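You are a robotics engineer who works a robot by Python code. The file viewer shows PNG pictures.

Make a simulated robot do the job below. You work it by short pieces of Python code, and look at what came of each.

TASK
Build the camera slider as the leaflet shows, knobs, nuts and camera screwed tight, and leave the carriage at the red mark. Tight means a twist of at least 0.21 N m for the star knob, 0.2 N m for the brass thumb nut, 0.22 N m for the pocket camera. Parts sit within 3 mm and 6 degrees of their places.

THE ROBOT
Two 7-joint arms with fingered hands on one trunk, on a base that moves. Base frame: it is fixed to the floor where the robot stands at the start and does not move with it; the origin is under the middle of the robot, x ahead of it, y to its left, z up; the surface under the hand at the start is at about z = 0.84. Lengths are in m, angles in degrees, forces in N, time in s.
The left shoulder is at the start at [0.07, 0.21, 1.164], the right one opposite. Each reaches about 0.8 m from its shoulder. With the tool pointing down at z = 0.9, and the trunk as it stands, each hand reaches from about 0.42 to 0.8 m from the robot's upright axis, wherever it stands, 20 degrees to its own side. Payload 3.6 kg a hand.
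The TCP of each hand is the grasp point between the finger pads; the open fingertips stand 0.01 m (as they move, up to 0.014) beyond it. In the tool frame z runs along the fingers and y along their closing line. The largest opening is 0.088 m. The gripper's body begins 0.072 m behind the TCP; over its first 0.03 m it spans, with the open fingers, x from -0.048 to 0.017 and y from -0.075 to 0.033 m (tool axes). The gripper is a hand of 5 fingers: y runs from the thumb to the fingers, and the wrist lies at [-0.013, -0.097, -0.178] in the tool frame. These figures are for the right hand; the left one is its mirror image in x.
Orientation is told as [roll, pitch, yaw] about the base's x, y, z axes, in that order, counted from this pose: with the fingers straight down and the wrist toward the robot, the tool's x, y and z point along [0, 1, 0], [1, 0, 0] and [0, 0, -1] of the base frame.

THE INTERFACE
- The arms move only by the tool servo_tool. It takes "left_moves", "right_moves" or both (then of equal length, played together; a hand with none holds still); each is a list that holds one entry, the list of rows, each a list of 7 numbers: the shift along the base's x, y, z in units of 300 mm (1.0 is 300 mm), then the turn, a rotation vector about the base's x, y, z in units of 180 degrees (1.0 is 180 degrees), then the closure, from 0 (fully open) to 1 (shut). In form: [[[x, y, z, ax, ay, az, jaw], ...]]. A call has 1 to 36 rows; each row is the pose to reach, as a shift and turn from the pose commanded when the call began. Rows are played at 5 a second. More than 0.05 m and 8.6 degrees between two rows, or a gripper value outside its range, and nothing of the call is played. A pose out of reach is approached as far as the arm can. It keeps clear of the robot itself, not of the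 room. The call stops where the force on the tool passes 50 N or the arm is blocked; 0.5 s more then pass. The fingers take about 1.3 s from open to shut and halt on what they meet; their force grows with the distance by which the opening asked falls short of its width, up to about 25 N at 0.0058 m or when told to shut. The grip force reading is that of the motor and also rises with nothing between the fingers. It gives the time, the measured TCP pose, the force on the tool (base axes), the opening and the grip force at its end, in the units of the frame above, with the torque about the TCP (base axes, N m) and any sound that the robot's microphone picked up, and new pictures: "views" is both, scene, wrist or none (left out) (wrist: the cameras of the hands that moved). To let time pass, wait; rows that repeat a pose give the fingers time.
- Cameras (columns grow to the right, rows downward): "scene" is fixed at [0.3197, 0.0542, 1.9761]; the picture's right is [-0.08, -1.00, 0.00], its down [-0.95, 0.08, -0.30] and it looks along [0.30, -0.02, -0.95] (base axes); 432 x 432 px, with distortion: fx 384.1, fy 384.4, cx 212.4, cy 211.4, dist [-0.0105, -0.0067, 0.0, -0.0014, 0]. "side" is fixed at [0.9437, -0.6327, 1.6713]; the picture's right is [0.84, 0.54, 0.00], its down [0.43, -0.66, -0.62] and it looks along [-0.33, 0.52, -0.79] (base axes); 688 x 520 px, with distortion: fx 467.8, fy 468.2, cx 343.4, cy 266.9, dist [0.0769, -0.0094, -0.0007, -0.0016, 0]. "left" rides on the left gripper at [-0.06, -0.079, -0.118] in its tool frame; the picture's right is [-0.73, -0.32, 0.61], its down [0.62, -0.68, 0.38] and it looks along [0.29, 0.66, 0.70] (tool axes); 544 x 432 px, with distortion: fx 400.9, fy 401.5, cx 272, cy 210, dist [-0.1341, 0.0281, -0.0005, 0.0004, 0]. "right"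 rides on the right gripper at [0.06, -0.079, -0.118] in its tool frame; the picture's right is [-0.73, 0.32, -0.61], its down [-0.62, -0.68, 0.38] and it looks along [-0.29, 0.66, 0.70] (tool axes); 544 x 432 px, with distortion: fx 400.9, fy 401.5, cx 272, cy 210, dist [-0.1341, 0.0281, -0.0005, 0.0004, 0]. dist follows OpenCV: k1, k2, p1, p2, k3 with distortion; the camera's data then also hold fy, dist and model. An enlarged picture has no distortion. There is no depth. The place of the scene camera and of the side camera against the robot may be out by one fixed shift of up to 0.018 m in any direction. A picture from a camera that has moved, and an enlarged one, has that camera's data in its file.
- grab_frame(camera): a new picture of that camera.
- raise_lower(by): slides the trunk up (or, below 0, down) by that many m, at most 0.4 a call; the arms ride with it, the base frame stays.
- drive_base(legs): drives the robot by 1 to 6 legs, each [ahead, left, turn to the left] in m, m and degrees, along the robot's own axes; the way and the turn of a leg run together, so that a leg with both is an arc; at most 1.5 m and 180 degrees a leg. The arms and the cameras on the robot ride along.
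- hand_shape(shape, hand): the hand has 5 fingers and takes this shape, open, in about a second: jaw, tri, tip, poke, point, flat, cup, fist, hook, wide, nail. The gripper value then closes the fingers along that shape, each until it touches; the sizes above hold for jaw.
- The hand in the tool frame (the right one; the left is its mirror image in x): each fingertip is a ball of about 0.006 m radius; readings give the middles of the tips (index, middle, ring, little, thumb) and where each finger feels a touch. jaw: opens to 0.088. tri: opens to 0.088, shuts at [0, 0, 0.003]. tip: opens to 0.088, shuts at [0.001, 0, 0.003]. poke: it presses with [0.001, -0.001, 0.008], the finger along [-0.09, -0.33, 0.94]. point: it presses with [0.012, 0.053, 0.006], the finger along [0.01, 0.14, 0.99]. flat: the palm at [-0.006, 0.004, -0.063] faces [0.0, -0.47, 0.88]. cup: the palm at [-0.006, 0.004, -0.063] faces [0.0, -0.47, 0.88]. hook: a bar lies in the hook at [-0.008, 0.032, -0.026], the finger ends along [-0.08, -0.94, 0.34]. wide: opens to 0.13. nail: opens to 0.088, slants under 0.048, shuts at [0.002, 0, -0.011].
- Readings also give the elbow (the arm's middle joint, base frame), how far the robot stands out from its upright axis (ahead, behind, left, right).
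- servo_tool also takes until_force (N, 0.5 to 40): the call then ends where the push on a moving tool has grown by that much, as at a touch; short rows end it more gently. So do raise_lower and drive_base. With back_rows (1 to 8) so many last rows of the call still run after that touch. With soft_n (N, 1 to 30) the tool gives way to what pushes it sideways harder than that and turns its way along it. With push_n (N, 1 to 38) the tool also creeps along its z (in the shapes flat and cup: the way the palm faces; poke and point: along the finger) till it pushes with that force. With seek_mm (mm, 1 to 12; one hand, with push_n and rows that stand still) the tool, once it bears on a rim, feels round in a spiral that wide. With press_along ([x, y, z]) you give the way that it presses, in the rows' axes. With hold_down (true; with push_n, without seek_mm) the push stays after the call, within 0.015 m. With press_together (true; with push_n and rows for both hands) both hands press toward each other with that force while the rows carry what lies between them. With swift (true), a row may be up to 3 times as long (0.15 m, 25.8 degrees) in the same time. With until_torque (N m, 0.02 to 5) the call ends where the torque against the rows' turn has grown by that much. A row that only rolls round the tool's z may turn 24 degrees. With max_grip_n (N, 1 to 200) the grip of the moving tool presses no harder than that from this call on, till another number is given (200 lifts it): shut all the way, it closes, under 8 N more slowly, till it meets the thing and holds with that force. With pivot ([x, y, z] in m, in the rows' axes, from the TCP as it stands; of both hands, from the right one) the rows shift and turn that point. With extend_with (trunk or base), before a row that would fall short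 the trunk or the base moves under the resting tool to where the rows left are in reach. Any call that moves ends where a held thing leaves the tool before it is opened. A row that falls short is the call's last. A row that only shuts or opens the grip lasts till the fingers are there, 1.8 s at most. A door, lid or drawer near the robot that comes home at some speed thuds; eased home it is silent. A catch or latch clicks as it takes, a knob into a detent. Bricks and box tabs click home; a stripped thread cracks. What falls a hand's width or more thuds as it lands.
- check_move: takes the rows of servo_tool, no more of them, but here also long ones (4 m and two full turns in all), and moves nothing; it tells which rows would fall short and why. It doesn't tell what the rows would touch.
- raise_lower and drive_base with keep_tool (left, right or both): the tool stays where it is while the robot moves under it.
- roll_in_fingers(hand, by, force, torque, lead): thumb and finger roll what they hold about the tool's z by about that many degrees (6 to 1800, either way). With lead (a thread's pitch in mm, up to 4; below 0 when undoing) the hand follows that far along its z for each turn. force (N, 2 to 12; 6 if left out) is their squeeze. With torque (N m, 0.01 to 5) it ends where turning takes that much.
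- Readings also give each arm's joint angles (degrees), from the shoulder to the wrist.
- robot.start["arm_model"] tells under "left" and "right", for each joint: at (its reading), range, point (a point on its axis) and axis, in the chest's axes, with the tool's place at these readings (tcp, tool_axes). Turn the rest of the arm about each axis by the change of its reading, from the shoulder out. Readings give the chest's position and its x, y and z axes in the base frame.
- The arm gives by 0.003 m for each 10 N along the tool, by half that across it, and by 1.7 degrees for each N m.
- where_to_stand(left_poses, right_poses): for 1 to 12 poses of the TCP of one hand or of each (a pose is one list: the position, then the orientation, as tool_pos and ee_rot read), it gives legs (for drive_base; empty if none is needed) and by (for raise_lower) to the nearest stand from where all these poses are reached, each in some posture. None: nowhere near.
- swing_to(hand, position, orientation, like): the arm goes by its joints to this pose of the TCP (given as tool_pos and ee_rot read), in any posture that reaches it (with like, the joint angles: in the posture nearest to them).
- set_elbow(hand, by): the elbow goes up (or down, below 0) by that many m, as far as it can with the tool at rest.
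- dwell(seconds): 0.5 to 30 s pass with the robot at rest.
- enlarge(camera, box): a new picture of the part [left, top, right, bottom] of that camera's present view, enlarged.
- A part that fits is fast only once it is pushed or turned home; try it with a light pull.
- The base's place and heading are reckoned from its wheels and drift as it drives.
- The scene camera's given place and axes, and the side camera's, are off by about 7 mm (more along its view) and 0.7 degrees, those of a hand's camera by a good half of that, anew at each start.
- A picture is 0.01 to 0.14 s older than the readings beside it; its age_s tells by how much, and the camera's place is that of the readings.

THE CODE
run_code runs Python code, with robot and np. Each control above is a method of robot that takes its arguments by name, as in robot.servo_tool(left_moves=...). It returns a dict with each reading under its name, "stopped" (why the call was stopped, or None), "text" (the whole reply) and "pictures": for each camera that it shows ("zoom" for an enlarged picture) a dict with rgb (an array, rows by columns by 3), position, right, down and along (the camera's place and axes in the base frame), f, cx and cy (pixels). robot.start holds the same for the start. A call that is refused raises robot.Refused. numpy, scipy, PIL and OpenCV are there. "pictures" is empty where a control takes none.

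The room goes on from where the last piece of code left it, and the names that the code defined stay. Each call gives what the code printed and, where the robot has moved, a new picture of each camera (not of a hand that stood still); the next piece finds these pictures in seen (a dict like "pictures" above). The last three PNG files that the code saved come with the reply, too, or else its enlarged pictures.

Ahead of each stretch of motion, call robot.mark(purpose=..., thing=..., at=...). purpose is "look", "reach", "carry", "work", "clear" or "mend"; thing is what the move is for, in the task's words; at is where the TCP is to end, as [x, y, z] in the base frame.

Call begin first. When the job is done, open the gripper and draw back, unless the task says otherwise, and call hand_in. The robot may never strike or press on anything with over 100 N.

Request:
begin()

```text
The code runs in /workdir/runs/start0.
t: 0.0
left_tool_pos: [0.507, 0.173, 1.1553]
left_ee_rot: [0.0, 0.1, 0.1]
left_ft_force: [-0.4, 0.1, 0.1]
left_ft_torque: [-0.01, -0.03, 0.03]
left_grip_width: 0.0877
left_finger_force: 0.1
left_shape: jaw
left_fingertips: [[-0.0043, 0.0486, 0.0016], [0.0088, 0.0497, 0.0035], [0.0222, 0.0504, -0.0004], [0.0368, 0.048, -0.0162], [0.0004, -0.0499, 0.0012]]
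left_joint angles: [129.3, 49.9, -105.5, 113.2, 85.8, -76.8, 63.6]
left_elbow: [0.2459, 0.4268, 1.2958]
right_tool_pos: [0.5106, -0.2495, 1.1314]
right_ee_rot: [0.0, 0.2, 0.1]
right_ft_force: [-0.3, 0.7, -0.1]
right_ft_torque: [0.02, -0.01, -0.02]
right_grip_width: 0.0875
right_finger_force: 0.0
right_shape: jaw
right_fingertips: [[0.0052, 0.0488, 0.0021], [-0.0093, 0.0501, 0.0028], [-0.023, 0.0503, -0.0001], [-0.0358, 0.048, -0.0157], [-0.0005, -0.0515, 0.0015]]
right_joint angles: [-19.3, 135.7, 26.9, 114.0, -79.6, 47.2, -127.9]
right_elbow: [0.1705, -0.4162, 1.3713]
trunk travel left (down, up): [-0.7, 0.24]
robot x, y, heading: [0.0012, -0.0014, -0.0]
stands out: [0.575, 0.267, 0.496, 0.494]
chest position: [0.0029, -0.0, 1.1645]
chest axes: [[1.0, 0.0, -0.0024], [0.0, 1.0, 0.0001], [0.0024, -0.0001, 1.0]]
at 0 s; pictures: scene, right, left, side
```

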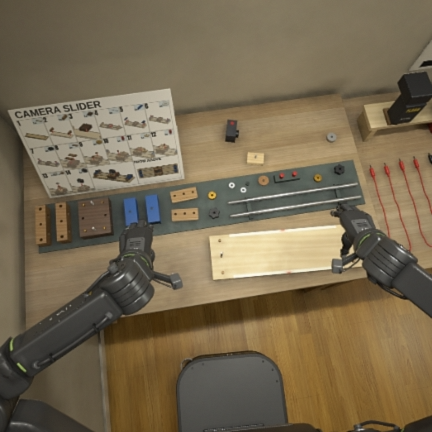

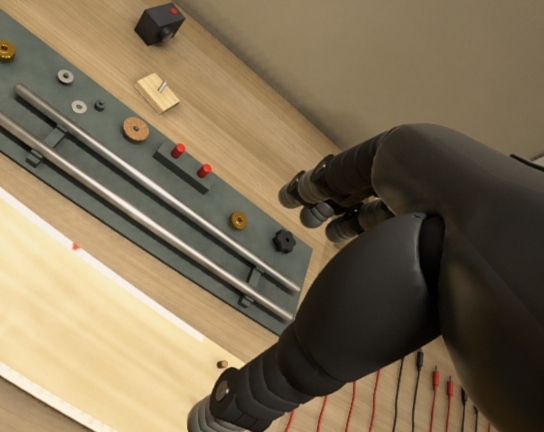

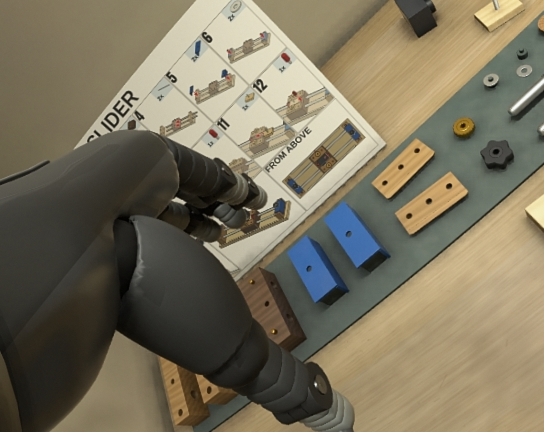

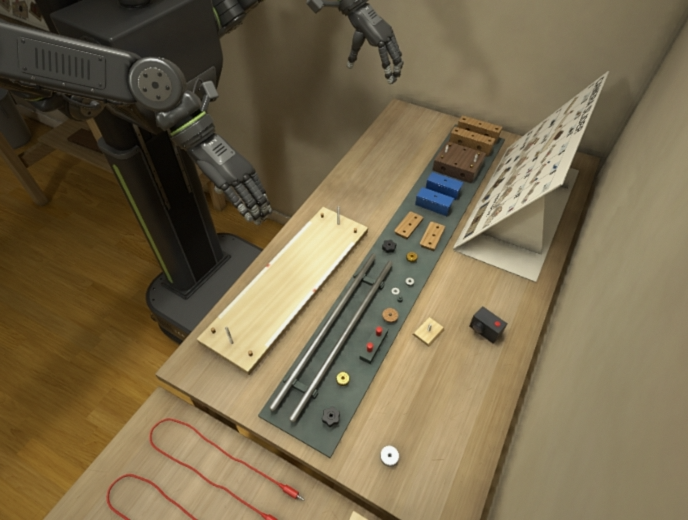

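```python
from PIL import Image
print(robot.start.keys())
def save(p,name):
    Image.fromarray(np.asarray(p['rgb']).astype(np.uint8)).save(name)
r=robot.enlarge(camera='scene',box=[5,85,190,205])
print(r['text'])
z=r['pictures']['zoom']; print(z['rgb'].shape, {k:v for k,v in z.items() if k!='rgb'})
save(z,'a.png')
r=robot.enlarge(camera='scene',box=[8,105,80,177]); save(r['pictures']['zoom'],'b.png')
r=robot.enlarge(camera='scene',box=[60,100,132,172]); save(r['pictures']['zoom'],'c.png')
print(robot.start['arm_model'])
```

```text
dict_keys(['stopped', 'text', 't', 'left_tool_pos', 'left_ee_rot', 'left_ft_force', 'left_ft_torque', 'left_grip_width', 'left_finger_force', 'left_shape', 'left_fingertips', 'left_joint angles', 'left_elbow', 'right_tool_pos', 'right_ee_rot', 'right_ft_force', 'right_ft_torque', 'right_grip_width', 'right_finger_force', 'right_shape', 'right_fingertips', 'right_joint angles', 'right_elbow', 'trunk travel left (down, up)', 'robot x, y, heading', 'stands out', 'chest position', 'chest axes', 'pictures', 'arm_model'])
2.33 times; it has an f, cx and cy of its own
(432, 432, 3) {'position': array([0.3197, 0.0542, 1.9761]), 'right': array([-0.0789, -0.9969,  0.    ]), 'down': array([-0.9511,  0.0752, -0.2997]), 'along': array([ 0.2988, -0.0236, -0.954 ]), 'f': 893.9, 'cx': 483.9, 'cy': 370.8, 'age_s': 0.083}
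{'left': {'at': [129.31, 49.87, -105.47, 113.2, 85.83, -76.79, 63.64], 'range': [[-66.0, 170.0], [-23.0, 147.0], [-147.0, 147.0], [2.0, 144.0], [-164.0, 164.0], [-81.0, 81.0], [-172.0, 172.0]], 'point': [[0.0672, 0.1425, 0.0003], [0.0672, 0.2104, 0.0003], [0.113, 0.2808, 0.038], [0.2414, 0.4269, 0.1335], [0.3081, 0.3589, 0.1549], [0.4037, 0.1862, 0.1707], [0.437, 0.1862, 0.1269]], 'axis': [[0.0, -1.0, 0.0001], [-0.6353, 0.0001, 0.7722], [-0.4977, -0.7646, -0.4094], [0.4548, 0.1719, -0.8739], [-0.4827, 0.8722, -0.0797], [-0.7134, -0.4443, -0.5418], [-0.6048, 0.0001, 0.7963]], 'slides': [False, False, False, False, False, False, False], 'tcp': [0.5013, 0.1736, -0.0068], 'tool_axes': [[-0.0002, 1.0, -0.0002], [1.0, 0.0002, 0.0038], [0.0038, -0.0002, -1.0]]}, 'right': {'at': [-19.27, 135.69, 26.93, 113.97, -79.56, 47.2, -127.89], 'range': [[-66.0, 170.0], [-23.0, 147.0], [-147.0, 147.0], [2.0, 144.0], [-164.0, 164.0], [-81.0, 81.0], [-172.0, 172.0]], 'point': [[0.0672, -0.1422, 0.0003], [0.0672, -0.2102, 0.0003], [0.0888, -0.2744, 0.0626], [0.1666, -0.415, 0.2079], [0.2558, -0.3757, 0.201], [0.4081, -0.2609, 0.1478], [0.4413, -0.2608, 0.104]], 'axis': [[0.0, -1.0, 0.0001], [-0.9448, 0.0, 0.3277], [0.2345, -0.6985, 0.6761], [-0.2238, 0.638, 0.7368], [0.7692, 0.5799, -0.2685], [-0.6292, 0.6138, -0.4767], [0.6045, 0.001, -0.7966]], 'slides': [False, False, False, False, False, False, False], 'tcp': [0.5055, -0.2481, -0.0297], 'tool_axes': [[-0.0009, 1.0, 0.0006], [1.0, 0.0009, 0.0034], [0.0034, 0.0006, -1.0]]}}
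at 0 s; pictures: a.png, b.png, c.png
```

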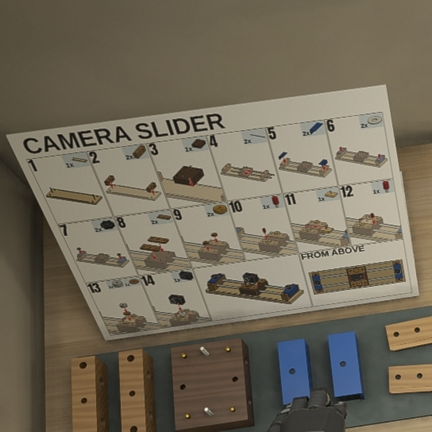

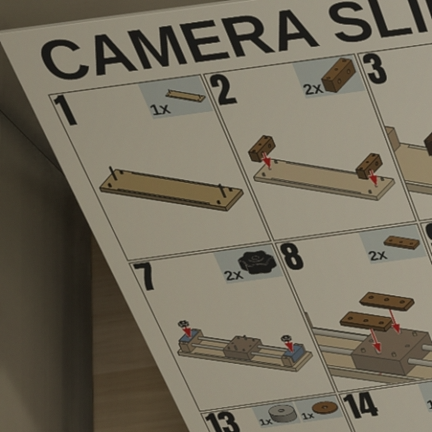

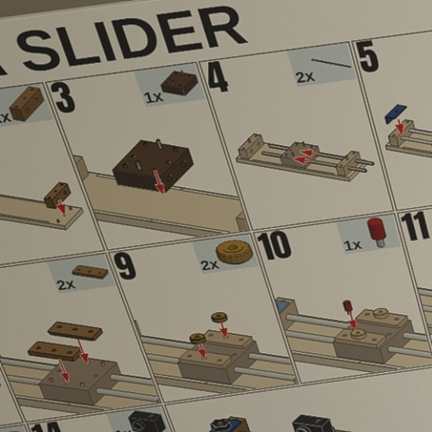

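```python
def zoom(cam,box,name=None,up=1):
    r=robot.enlarge(camera=cam,box=list(box)); z=r['pictures']['zoom']
    if name:
        im=Image.fromarray(np.asarray(z['rgb']).astype(np.uint8))
        if up!=1: im=im.resize((int(im.width*up),int(im.height*up)),Image.LANCZOS)
        im.save(name)
    return z
zoom('scene',[110,95,182,167],'a.png',2.2)
zoom('scene',[30,140,102,212],'b.png',2.2)
zoom('scene',[85,135,185,205],'c.png',2.2)
```

```text
at 0 s; pictures: a.png, b.png, c.png
```

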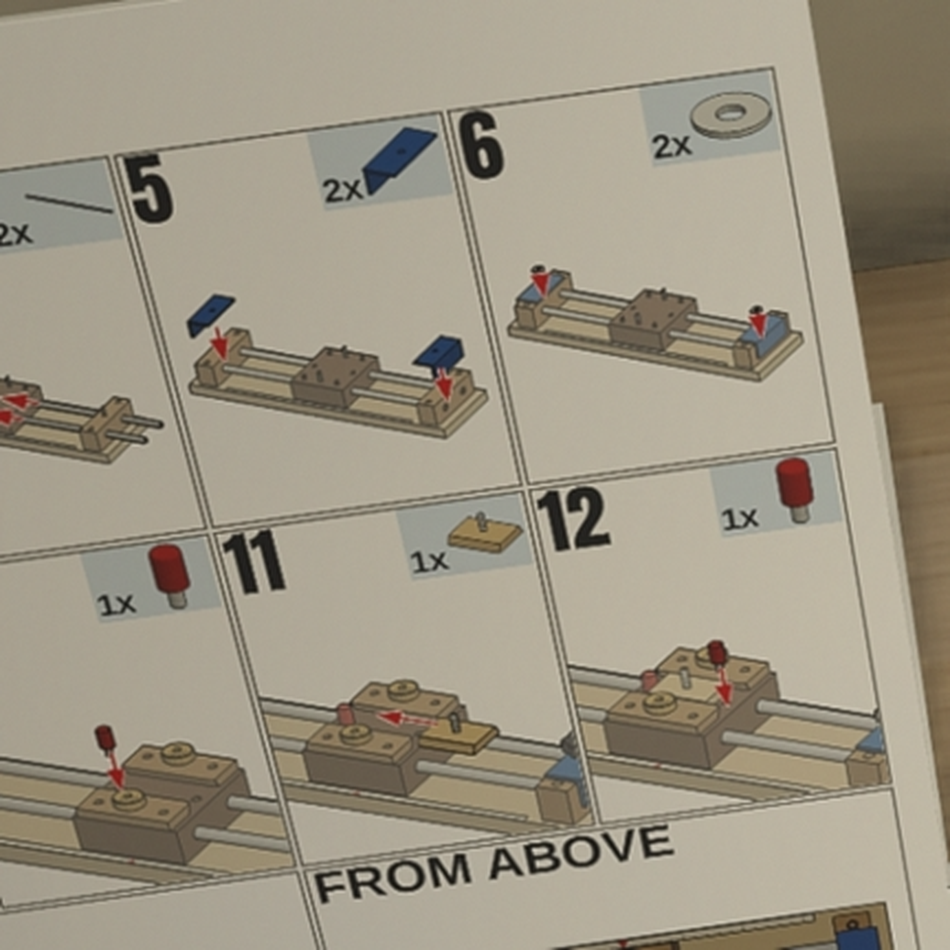

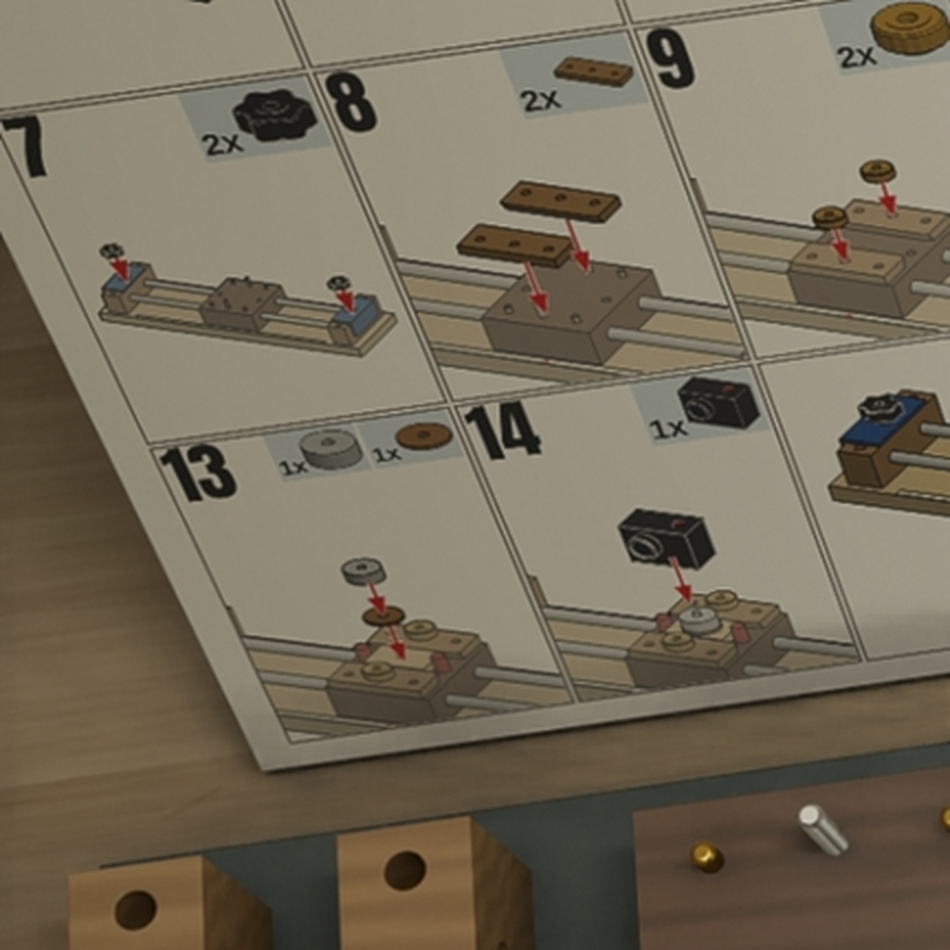

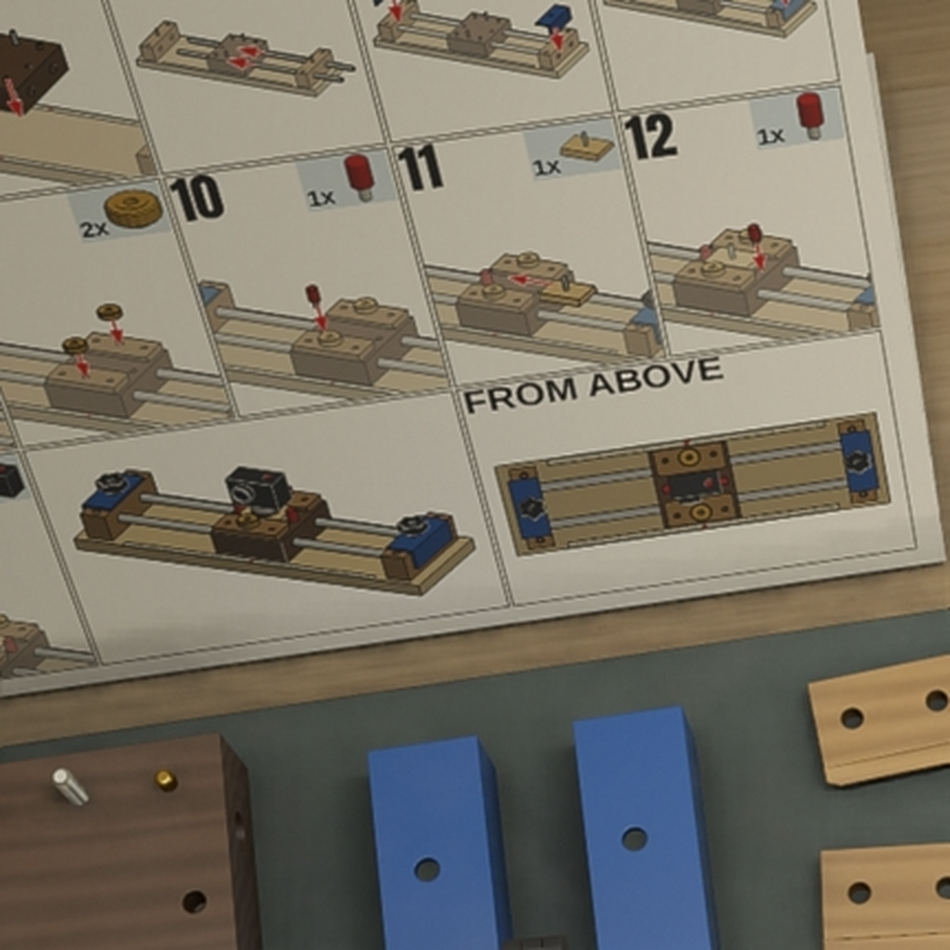

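```python
zoom('scene',[25,185,125,260],'a.png',2.2)
zoom('scene',[115,175,225,250],'b.png',2.2)
zoom('scene',[200,150,310,230],'c.png',2.2)
```

```text
at 0 s; pictures: a.png, b.png, c.png
```

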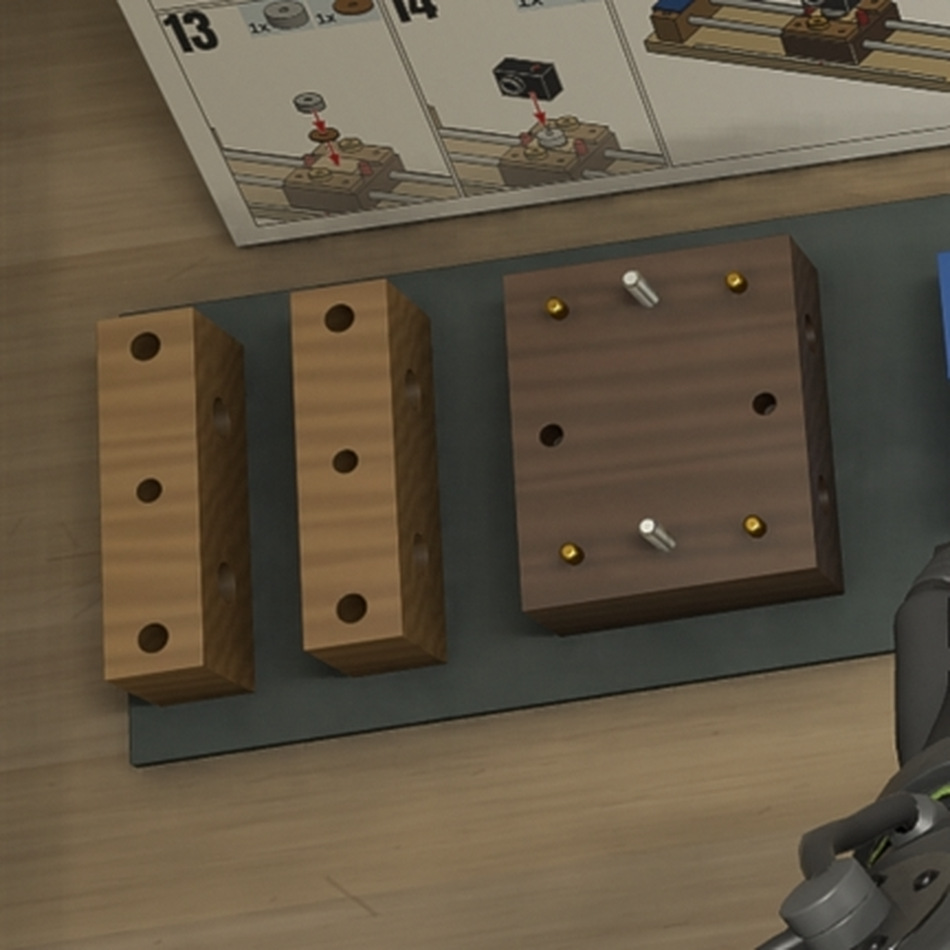

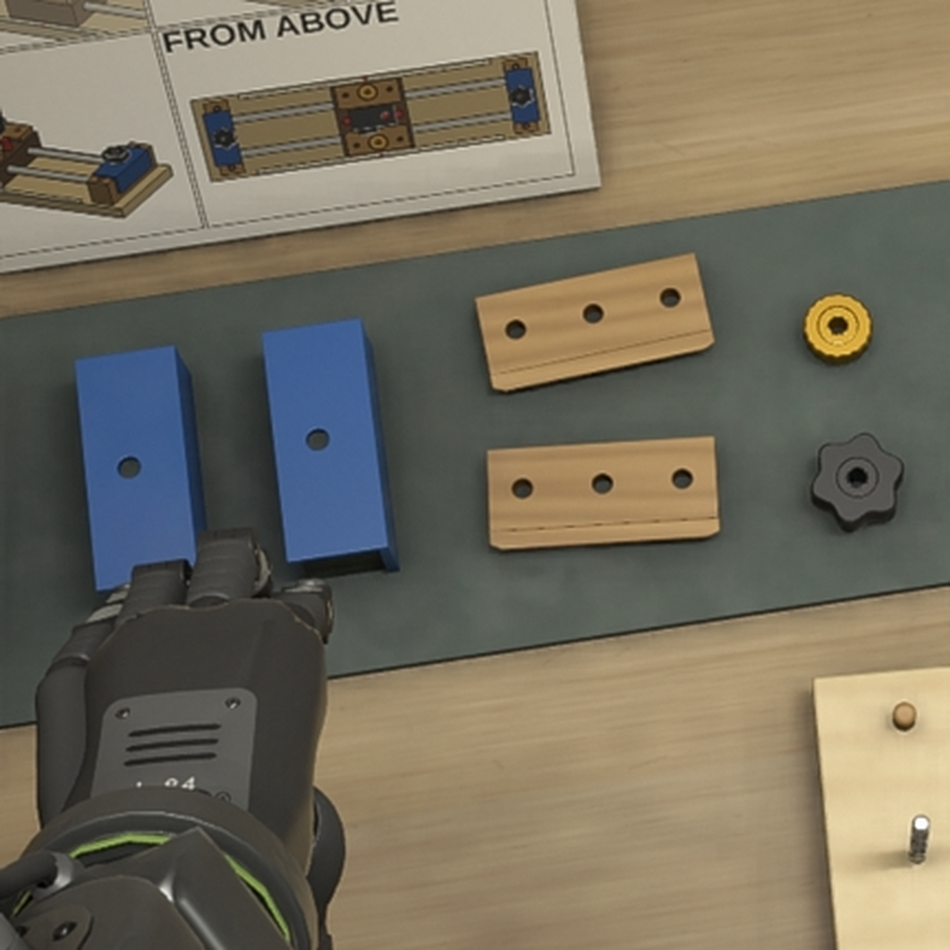

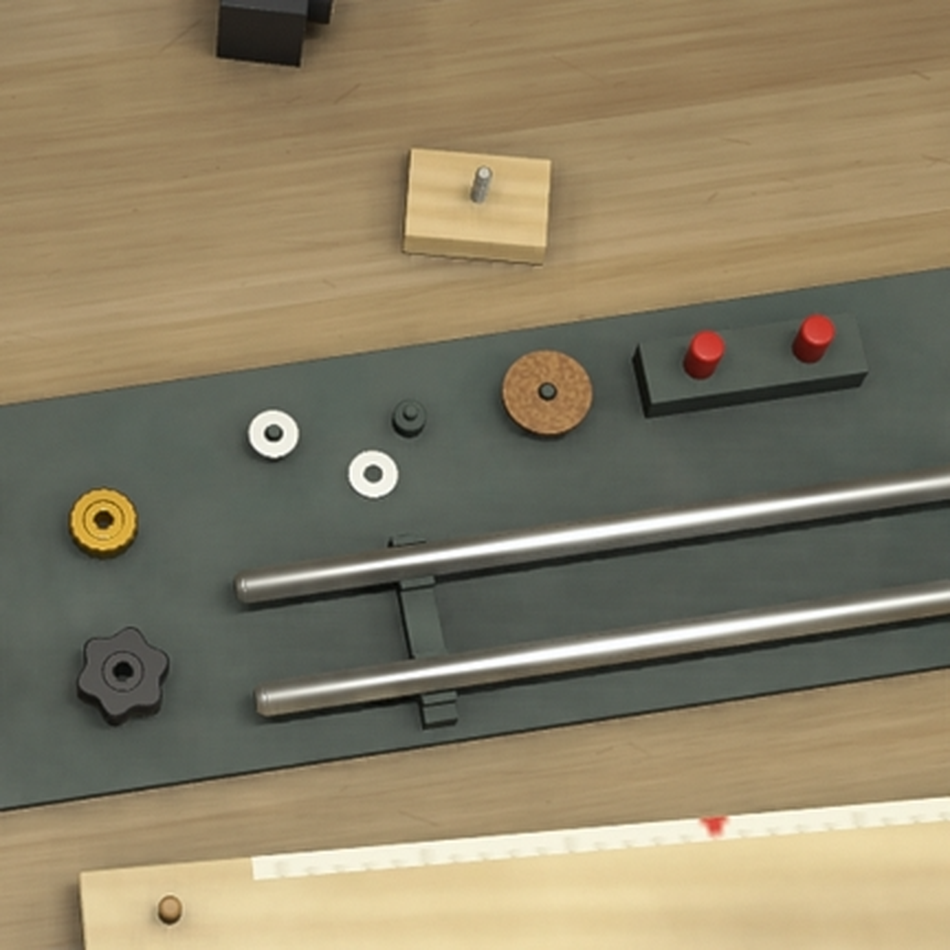

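```python
zoom('side',[405,105,520,220],'a.png',1.6)
zoom('side',[365,200,480,315],'b.png',1.6)
zoom('side',[185,195,385,385],'c.png',1.6)
```

```text
at 0 s; pictures: a.png, b.png, c.png
```

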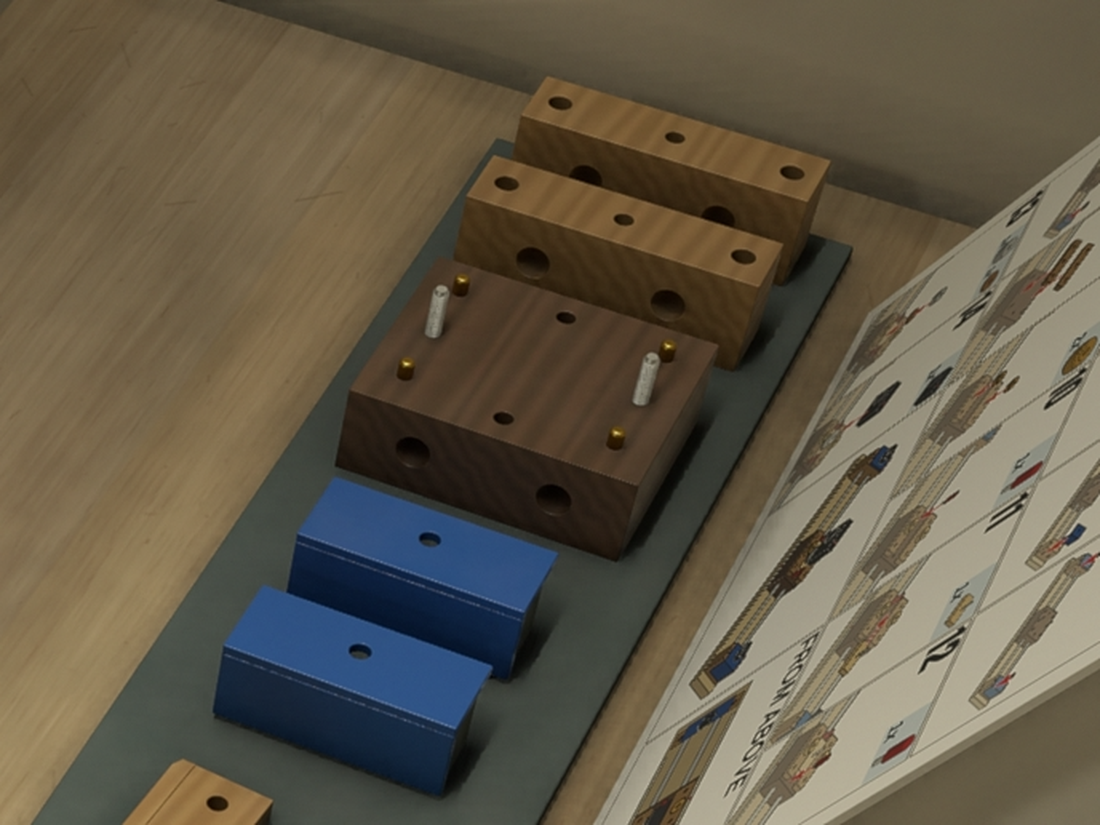

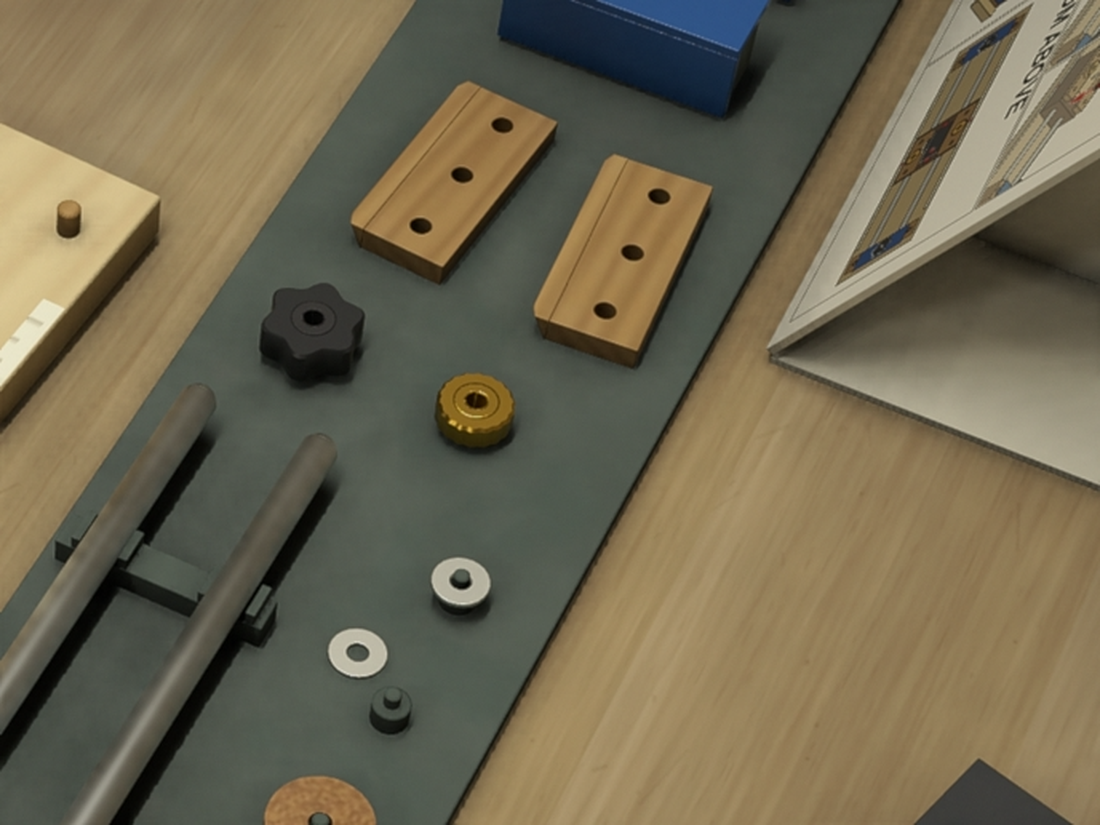

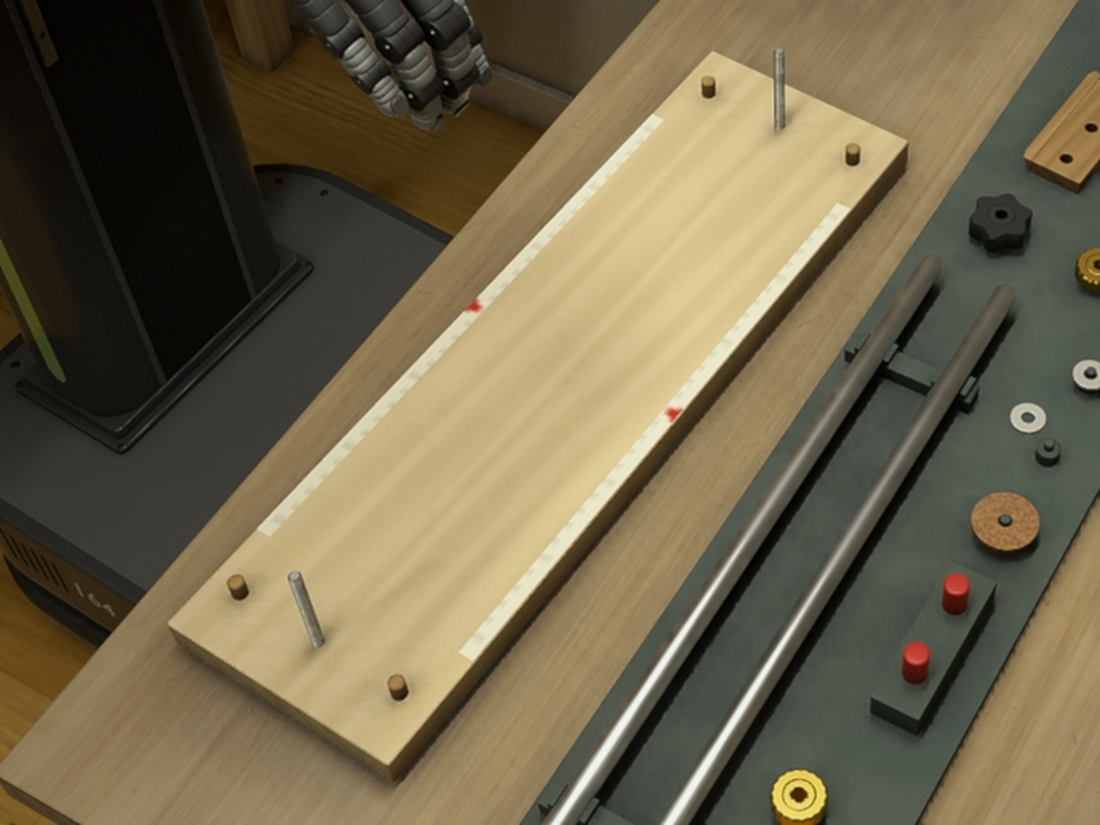

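```python
zoom('side',[405,280,520,365],'a.png',1.6)
zoom('side',[295,370,420,475],'b.png',1.6)
zoom('scene',[270,110,380,230],'c.png',2.2)
```

```text
at 0 s; pictures: a.png, b.png, c.png
```

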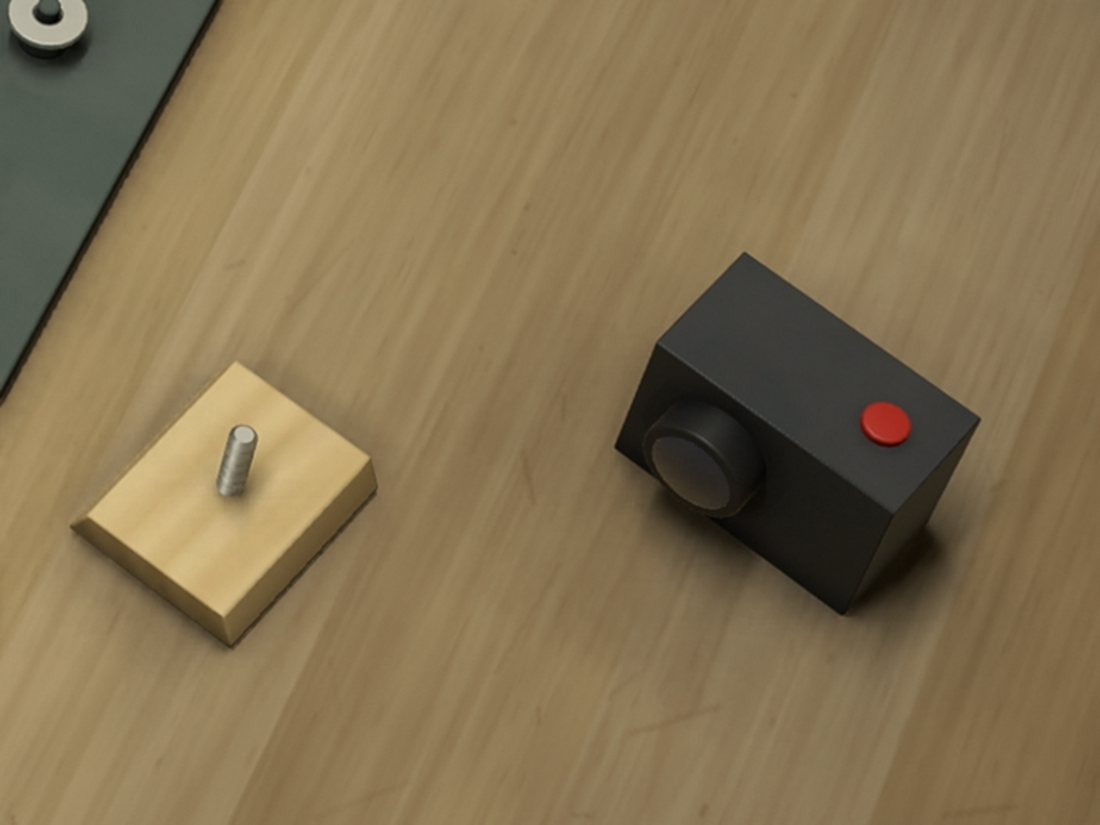

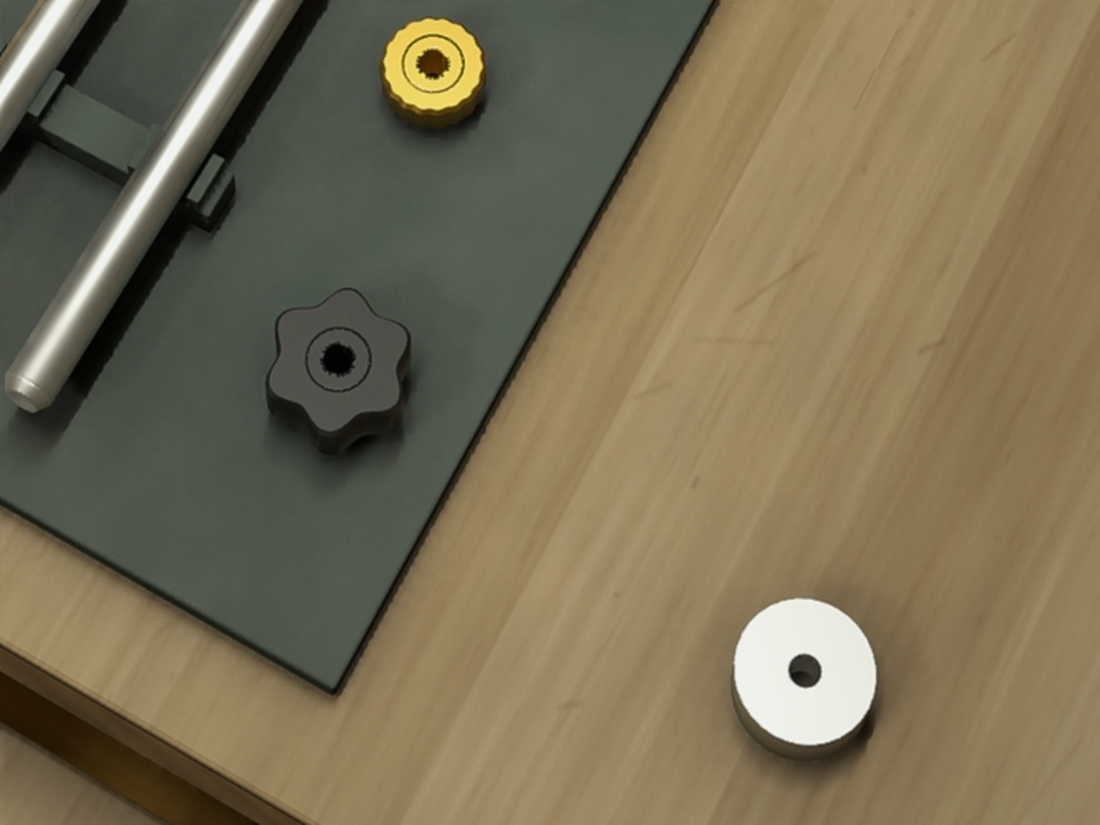

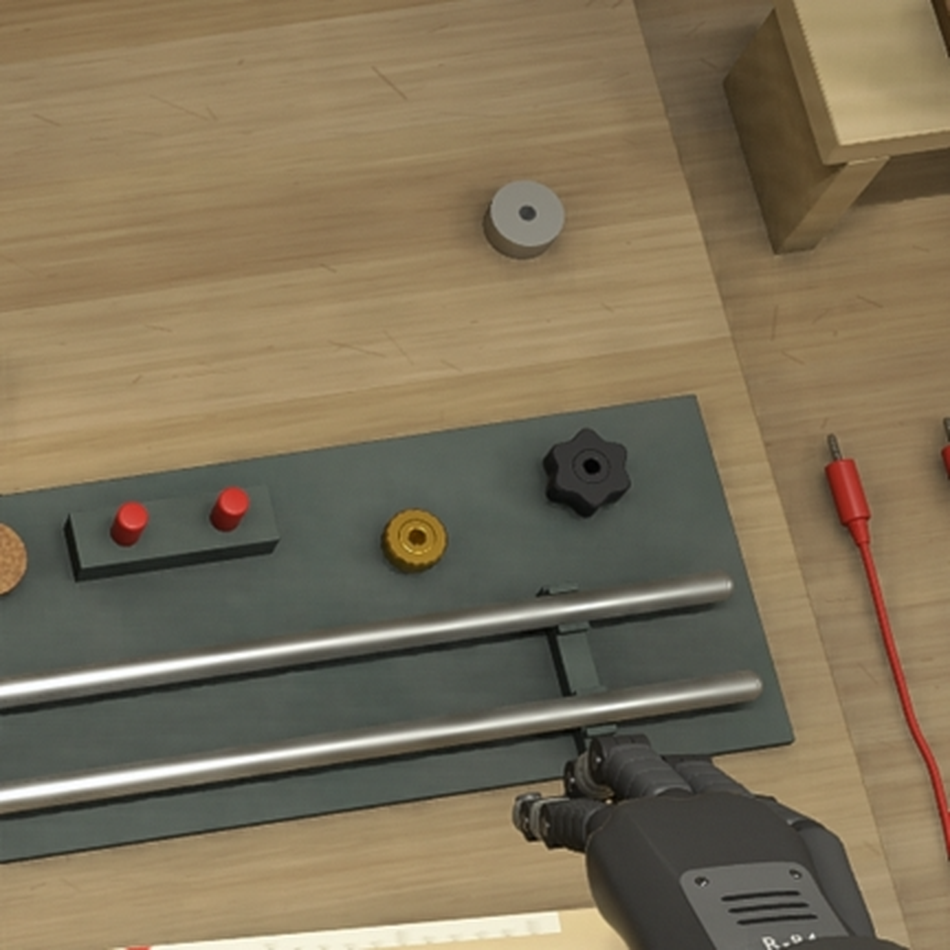

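```python
zoom('left',[270,105,380,205],'a.png',2)
zoom('left',[195,60,345,190],'b.png',2)
zoom('left',[150,0,290,150],'c.png',2)
```

```text
at 0 s; pictures: a.png, b.png, c.png
```

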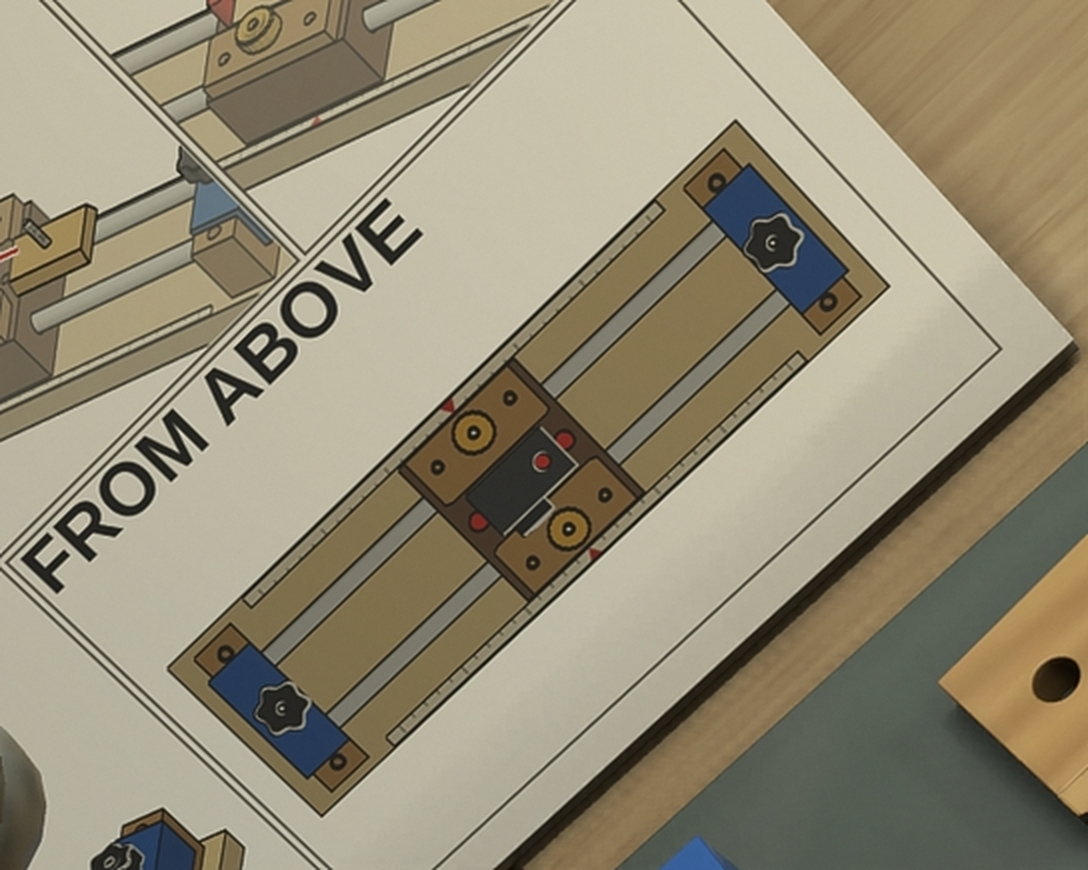

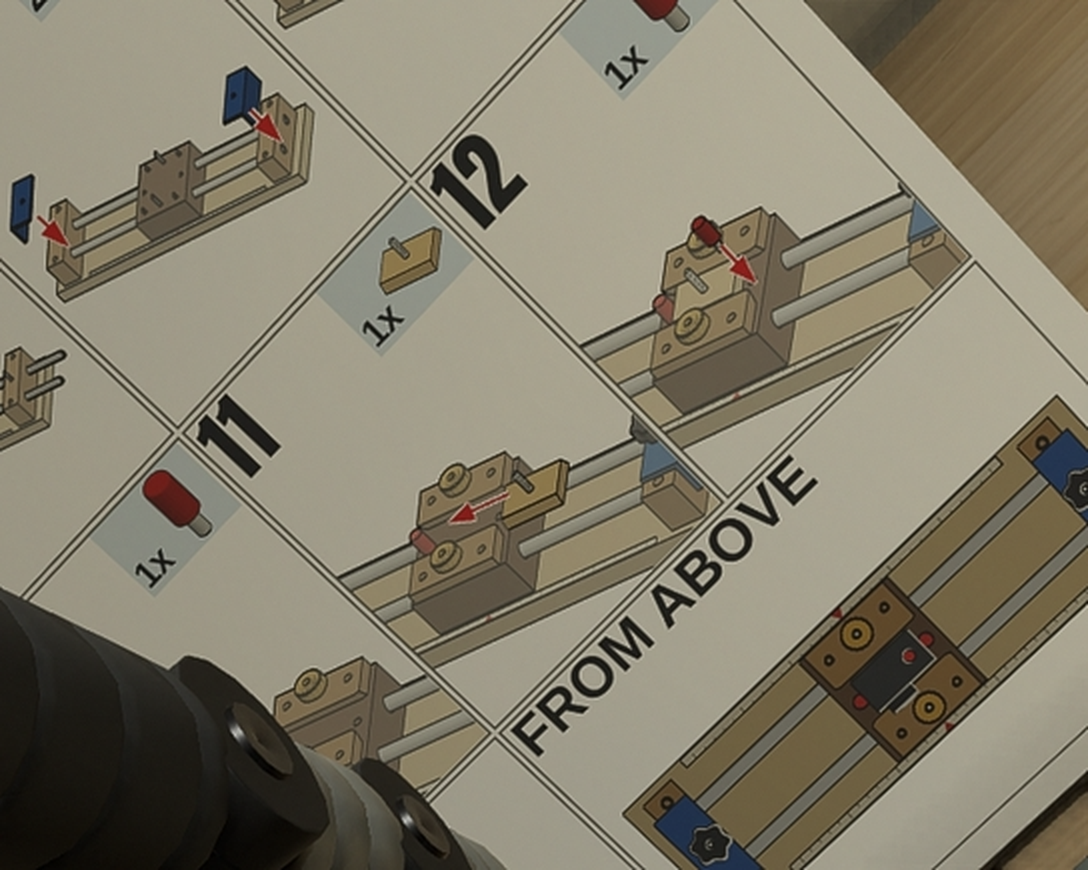

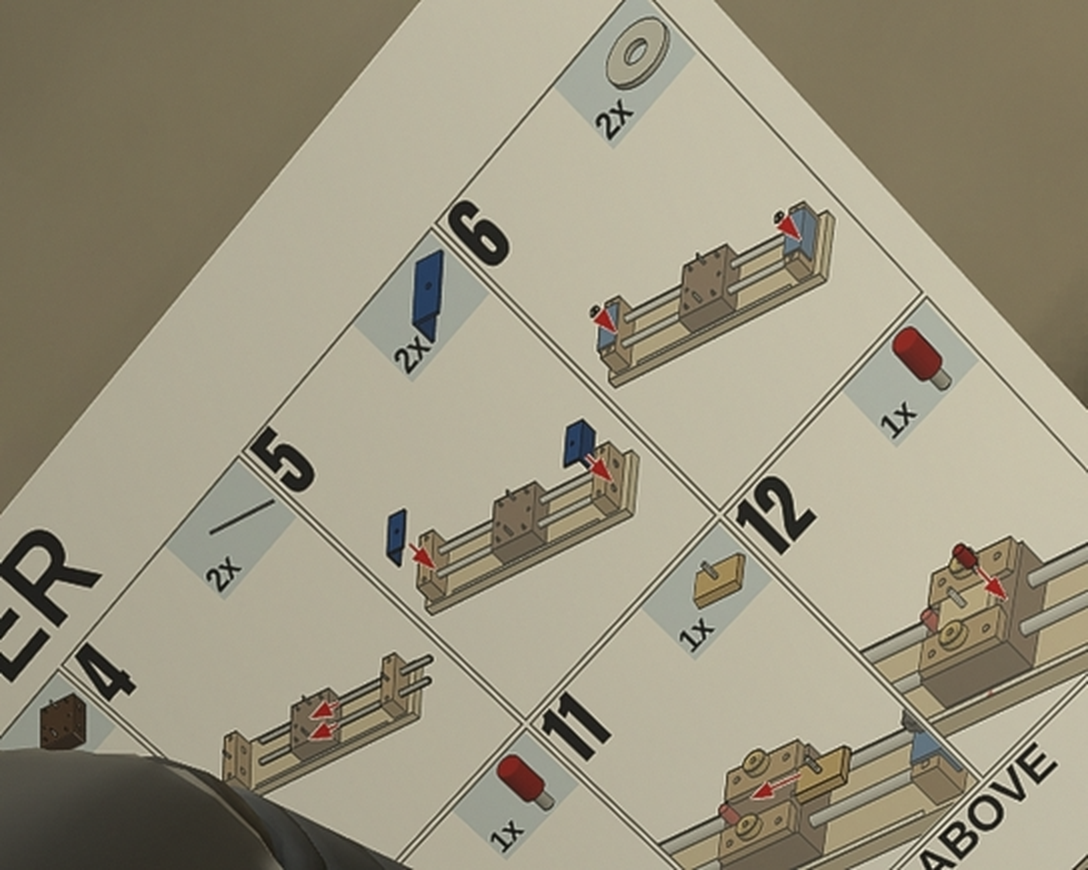

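```python
import cv2, json, pickle
from scipy.spatial.transform import Rotation as Rot
from scipy.optimize import least_squares
np.set_printoptions(precision=4,suppress=True,linewidth=160)
P0=robot.start['pictures']
for k,v in P0.items(): print(k,{a:b for a,b in v.items() if a!='rgb'})
def camR(p):
    R=np.array([p['right'],p['down'],p['along']],float).T
    u,s,vt=np.linalg.svd(R); return u@vt
def ray(p,uv):
    uv=np.array(uv,float)
    if 'dist' in p and p['dist'] is not None:
        K=np.array([[p['f'],0,p['cx']],[0,p.get('fy',p['f']),p['cy']],[0,0,1]])
        n=cv2.undistortPoints(uv.reshape(1,1,2),K,np.array(p['dist'],float)).ravel()
    else: n=np.array([(uv[0]-p['cx'])/p['f'],(uv[1]-p['cy'])/p.get('fy',p['f'])])
    d=camR(p)@np.array([n[0],n[1],1.]); return np.array(p['position'],float),d/np.linalg.norm(d)
def proj(p,X):
    X=np.atleast_2d(np.array(X,float)); c=(X-np.array(p['position']))@camR(p)
    if 'dist' in p and p['dist'] is not None:
        K=np.array([[p['f'],0,p['cx']],[0,p.get('fy',p['f']),p['cy']],[0,0,1]])
        uv=cv2.projectPoints(c.reshape(-1,1,3),np.zeros(3),np.zeros(3),K,np.array(p['dist'],float))[0].reshape(-1,2)
    else: uv=np.c_[c[:,0]/c[:,2]*p['f']+p['cx'],c[:,1]/c[:,2]*p.get('fy',p['f'])+p['cy']]
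    return uv if len(uv)>1 else uv[0]
def onz(p,uv,z):
    o,d=ray(p,uv); return o+d*(z-o[2])/d[2]
def tri(obs):
    A=np.zeros((3,3));b=np.zeros(3);rs=[]
    for p,uv in obs:
        o,d=ray(p,uv);M=np.eye(3)-np.outer(d,d);A+=M;b+=M@o;rs.append((o,M))
    X=np.linalg.solve(A,b);return X,[round(float(np.linalg.norm(M@(X-o)))*1000,2) for o,M in rs]
S,D=P0['scene'],P0['side']
for n,a,b in [('spacer',(331,135),(390,454)),('knobR',(338,169),(331,415)),('nutL',(212,195),(412,256)),('cork',(263,180),(390,315)),('washerflat',(243,190),(395,291)),('endblk',(41,224),(480,123))]:
    print(n,tri([(S,a),(D,b)]))
```

```text
scene {'position': array([0.3197, 0.0542, 1.9761]), 'right': array([-0.0789, -0.9969,  0.    ]), 'down': array([-0.9511,  0.0752, -0.2997]), 'along': array([ 0.2988, -0.0236, -0.954 ]), 'f': 384.1, 'cx': 212.4, 'cy': 211.4, 'fy': 384.4, 'dist': array([-0.0105, -0.0067,  0.    , -0.0014,  0.    ]), 'model': 'radial', 'age_s': 0.083}
right {'position': array([ 0.4306, -0.1881,  1.2499]), 'right': array([ 0.3241, -0.7259,  0.6066]), 'down': array([-0.6806, -0.6243, -0.3835]), 'along': array([ 0.6571, -0.2886, -0.6963]), 'f': 400.9, 'cx': 272.0, 'cy': 210.0, 'fy': 401.5, 'dist': array([-0.1341,  0.0281, -0.0005,  0.0004,  0.    ]), 'model': 'radial', 'age_s': 0.022}
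left {'position': array([0.4289, 0.1147, 1.2723]), 'right': array([-0.3229, -0.7262, -0.607 ]), 'down': array([-0.6809,  0.6237, -0.384 ]), 'along': array([ 0.6574,  0.2892, -0.6958]), 'f': 400.9, 'cx': 272.0, 'cy': 210.0, 'fy': 401.5, 'dist': array([-0.1341,  0.0281, -0.0005,  0.0004,  0.    ]), 'model': 'radial', 'age_s': 0.019}
side {'position': array([ 0.9437, -0.6327,  1.6713]), 'right': array([0.8408, 0.5414, 0.    ]), 'down': array([ 0.4261, -0.6617, -0.6169]), 'along': array([-0.334 ,  0.5187, -0.787 ]), 'f': 467.8, 'cx': 343.4, 'cy': 266.9, 'fy': 468.2, 'dist': array([ 0.0769, -0.0094, -0.0007, -0.0016,  0.    ]), 'model': 'radial', 'age_s': 0.04}
spacer (array([ 0.8868, -0.383 ,  0.8664]), [10.32, 10.32])
knobR (array([ 0.7681, -0.3835,  0.8677]), [8.84, 8.84])
nutL (array([0.7165, 0.0191, 0.8579]), [7.56, 7.56])
cork (array([ 0.7525, -0.1445,  0.8594]), [8.51, 8.51])
washerflat (array([ 0.7287, -0.0796,  0.8483]), [7.91, 7.91])
endblk (array([0.6572, 0.5309, 0.8803]), [7.62, 7.62])
at 0 s; pictures: none, as the robot has not moved
```

```python
import time
SZ={'scene':(432,432),'side':(688,520),'left':(544,432),'right':(544,432)}
F0={'scene':384.1,'side':467.8,'left':400.9,'right':400.9}
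def mosaic(cam,box,k=6):
    W,H=SZ[cam]; bw,bh=W/k,H/k
    l,t,r,b=box
    nx=max(1,int(np.ceil((r-l-bw*0.15)/(bw*0.85)))); ny=max(1,int(np.ceil((b-t-bh*0.15)/(bh*0.85))))
    xs=np.linspace(l,r-bw,nx) if nx>1 else [(l+r-bw)/2]
    ys=np.linspace(t,b-bh,ny) if ny>1 else [(t+b-bh)/2]
    zs=[]
    for y in ys:
        for x in xs:
            x=min(max(x,0),W-bw); yy=min(max(y,0),H-bh)
            zs.append(zoom(cam,[x,yy,x+bw,yy+bh]))
    f=F0[cam]*k
    lo=np.min([[-z['cx']/z['f'],-z['cy']/z['f']] for z in zs],0); hi=np.max([[(W-z['cx'])/z['f'],(H-z['cy'])/z['f']] for z in zs],0)
    w,h=((hi-lo)*f).astype(int); cx,cy=-lo*f
    acc=np.zeros((h,w,3),np.float32); wt=np.zeros((h,w),np.float32)
    wx=np.minimum(np.arange(W)+.5,W-np.arange(W)-.5); wy=np.minimum(np.arange(H)+.5,H-np.arange(H)-.5)
    w0=np.minimum.outer(np.minimum(wy,30),np.minimum(wx,30)).astype(np.float32)
    for z in zs:
        s=f/z['f']; M=np.array([[s,0,cx-s*z['cx']],[0,s,cy-s*z['cy']]])
        ww=cv2.warpAffine(w0,M,(w,h)); acc+=cv2.warpAffine(z['rgb'].astype(np.float32),M,(w,h),flags=cv2.INTER_CUBIC,borderMode=cv2.BORDER_REPLICATE)*ww[...,None]; wt+=ww
    out={a:zs[0][a] for a in('position','right','down','along')}
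    out.update(rgb=np.clip(acc/np.maximum(wt,1e-6)[...,None],0,255).astype(np.uint8),f=f,cx=cx,cy=cy,cam=cam)
    return out
t0=time.time()
M={}
M['scene0']=mosaic('scene',[20,110,370,290]); print(time.time()-t0)
M['side0']=mosaic('side',[185,100,530,480]); print(time.time()-t0)
save(M['scene0'],'a.png'); save(M['side0'],'b.png')
print(M['scene0']['rgb'].shape,M['side0']['rgb'].shape)
```

```text
12.1079843044281
33.55232262611389
(1085, 2106, 3) (2256, 2061, 3)
at 0 s; pictures: none, as the robot has not moved
```

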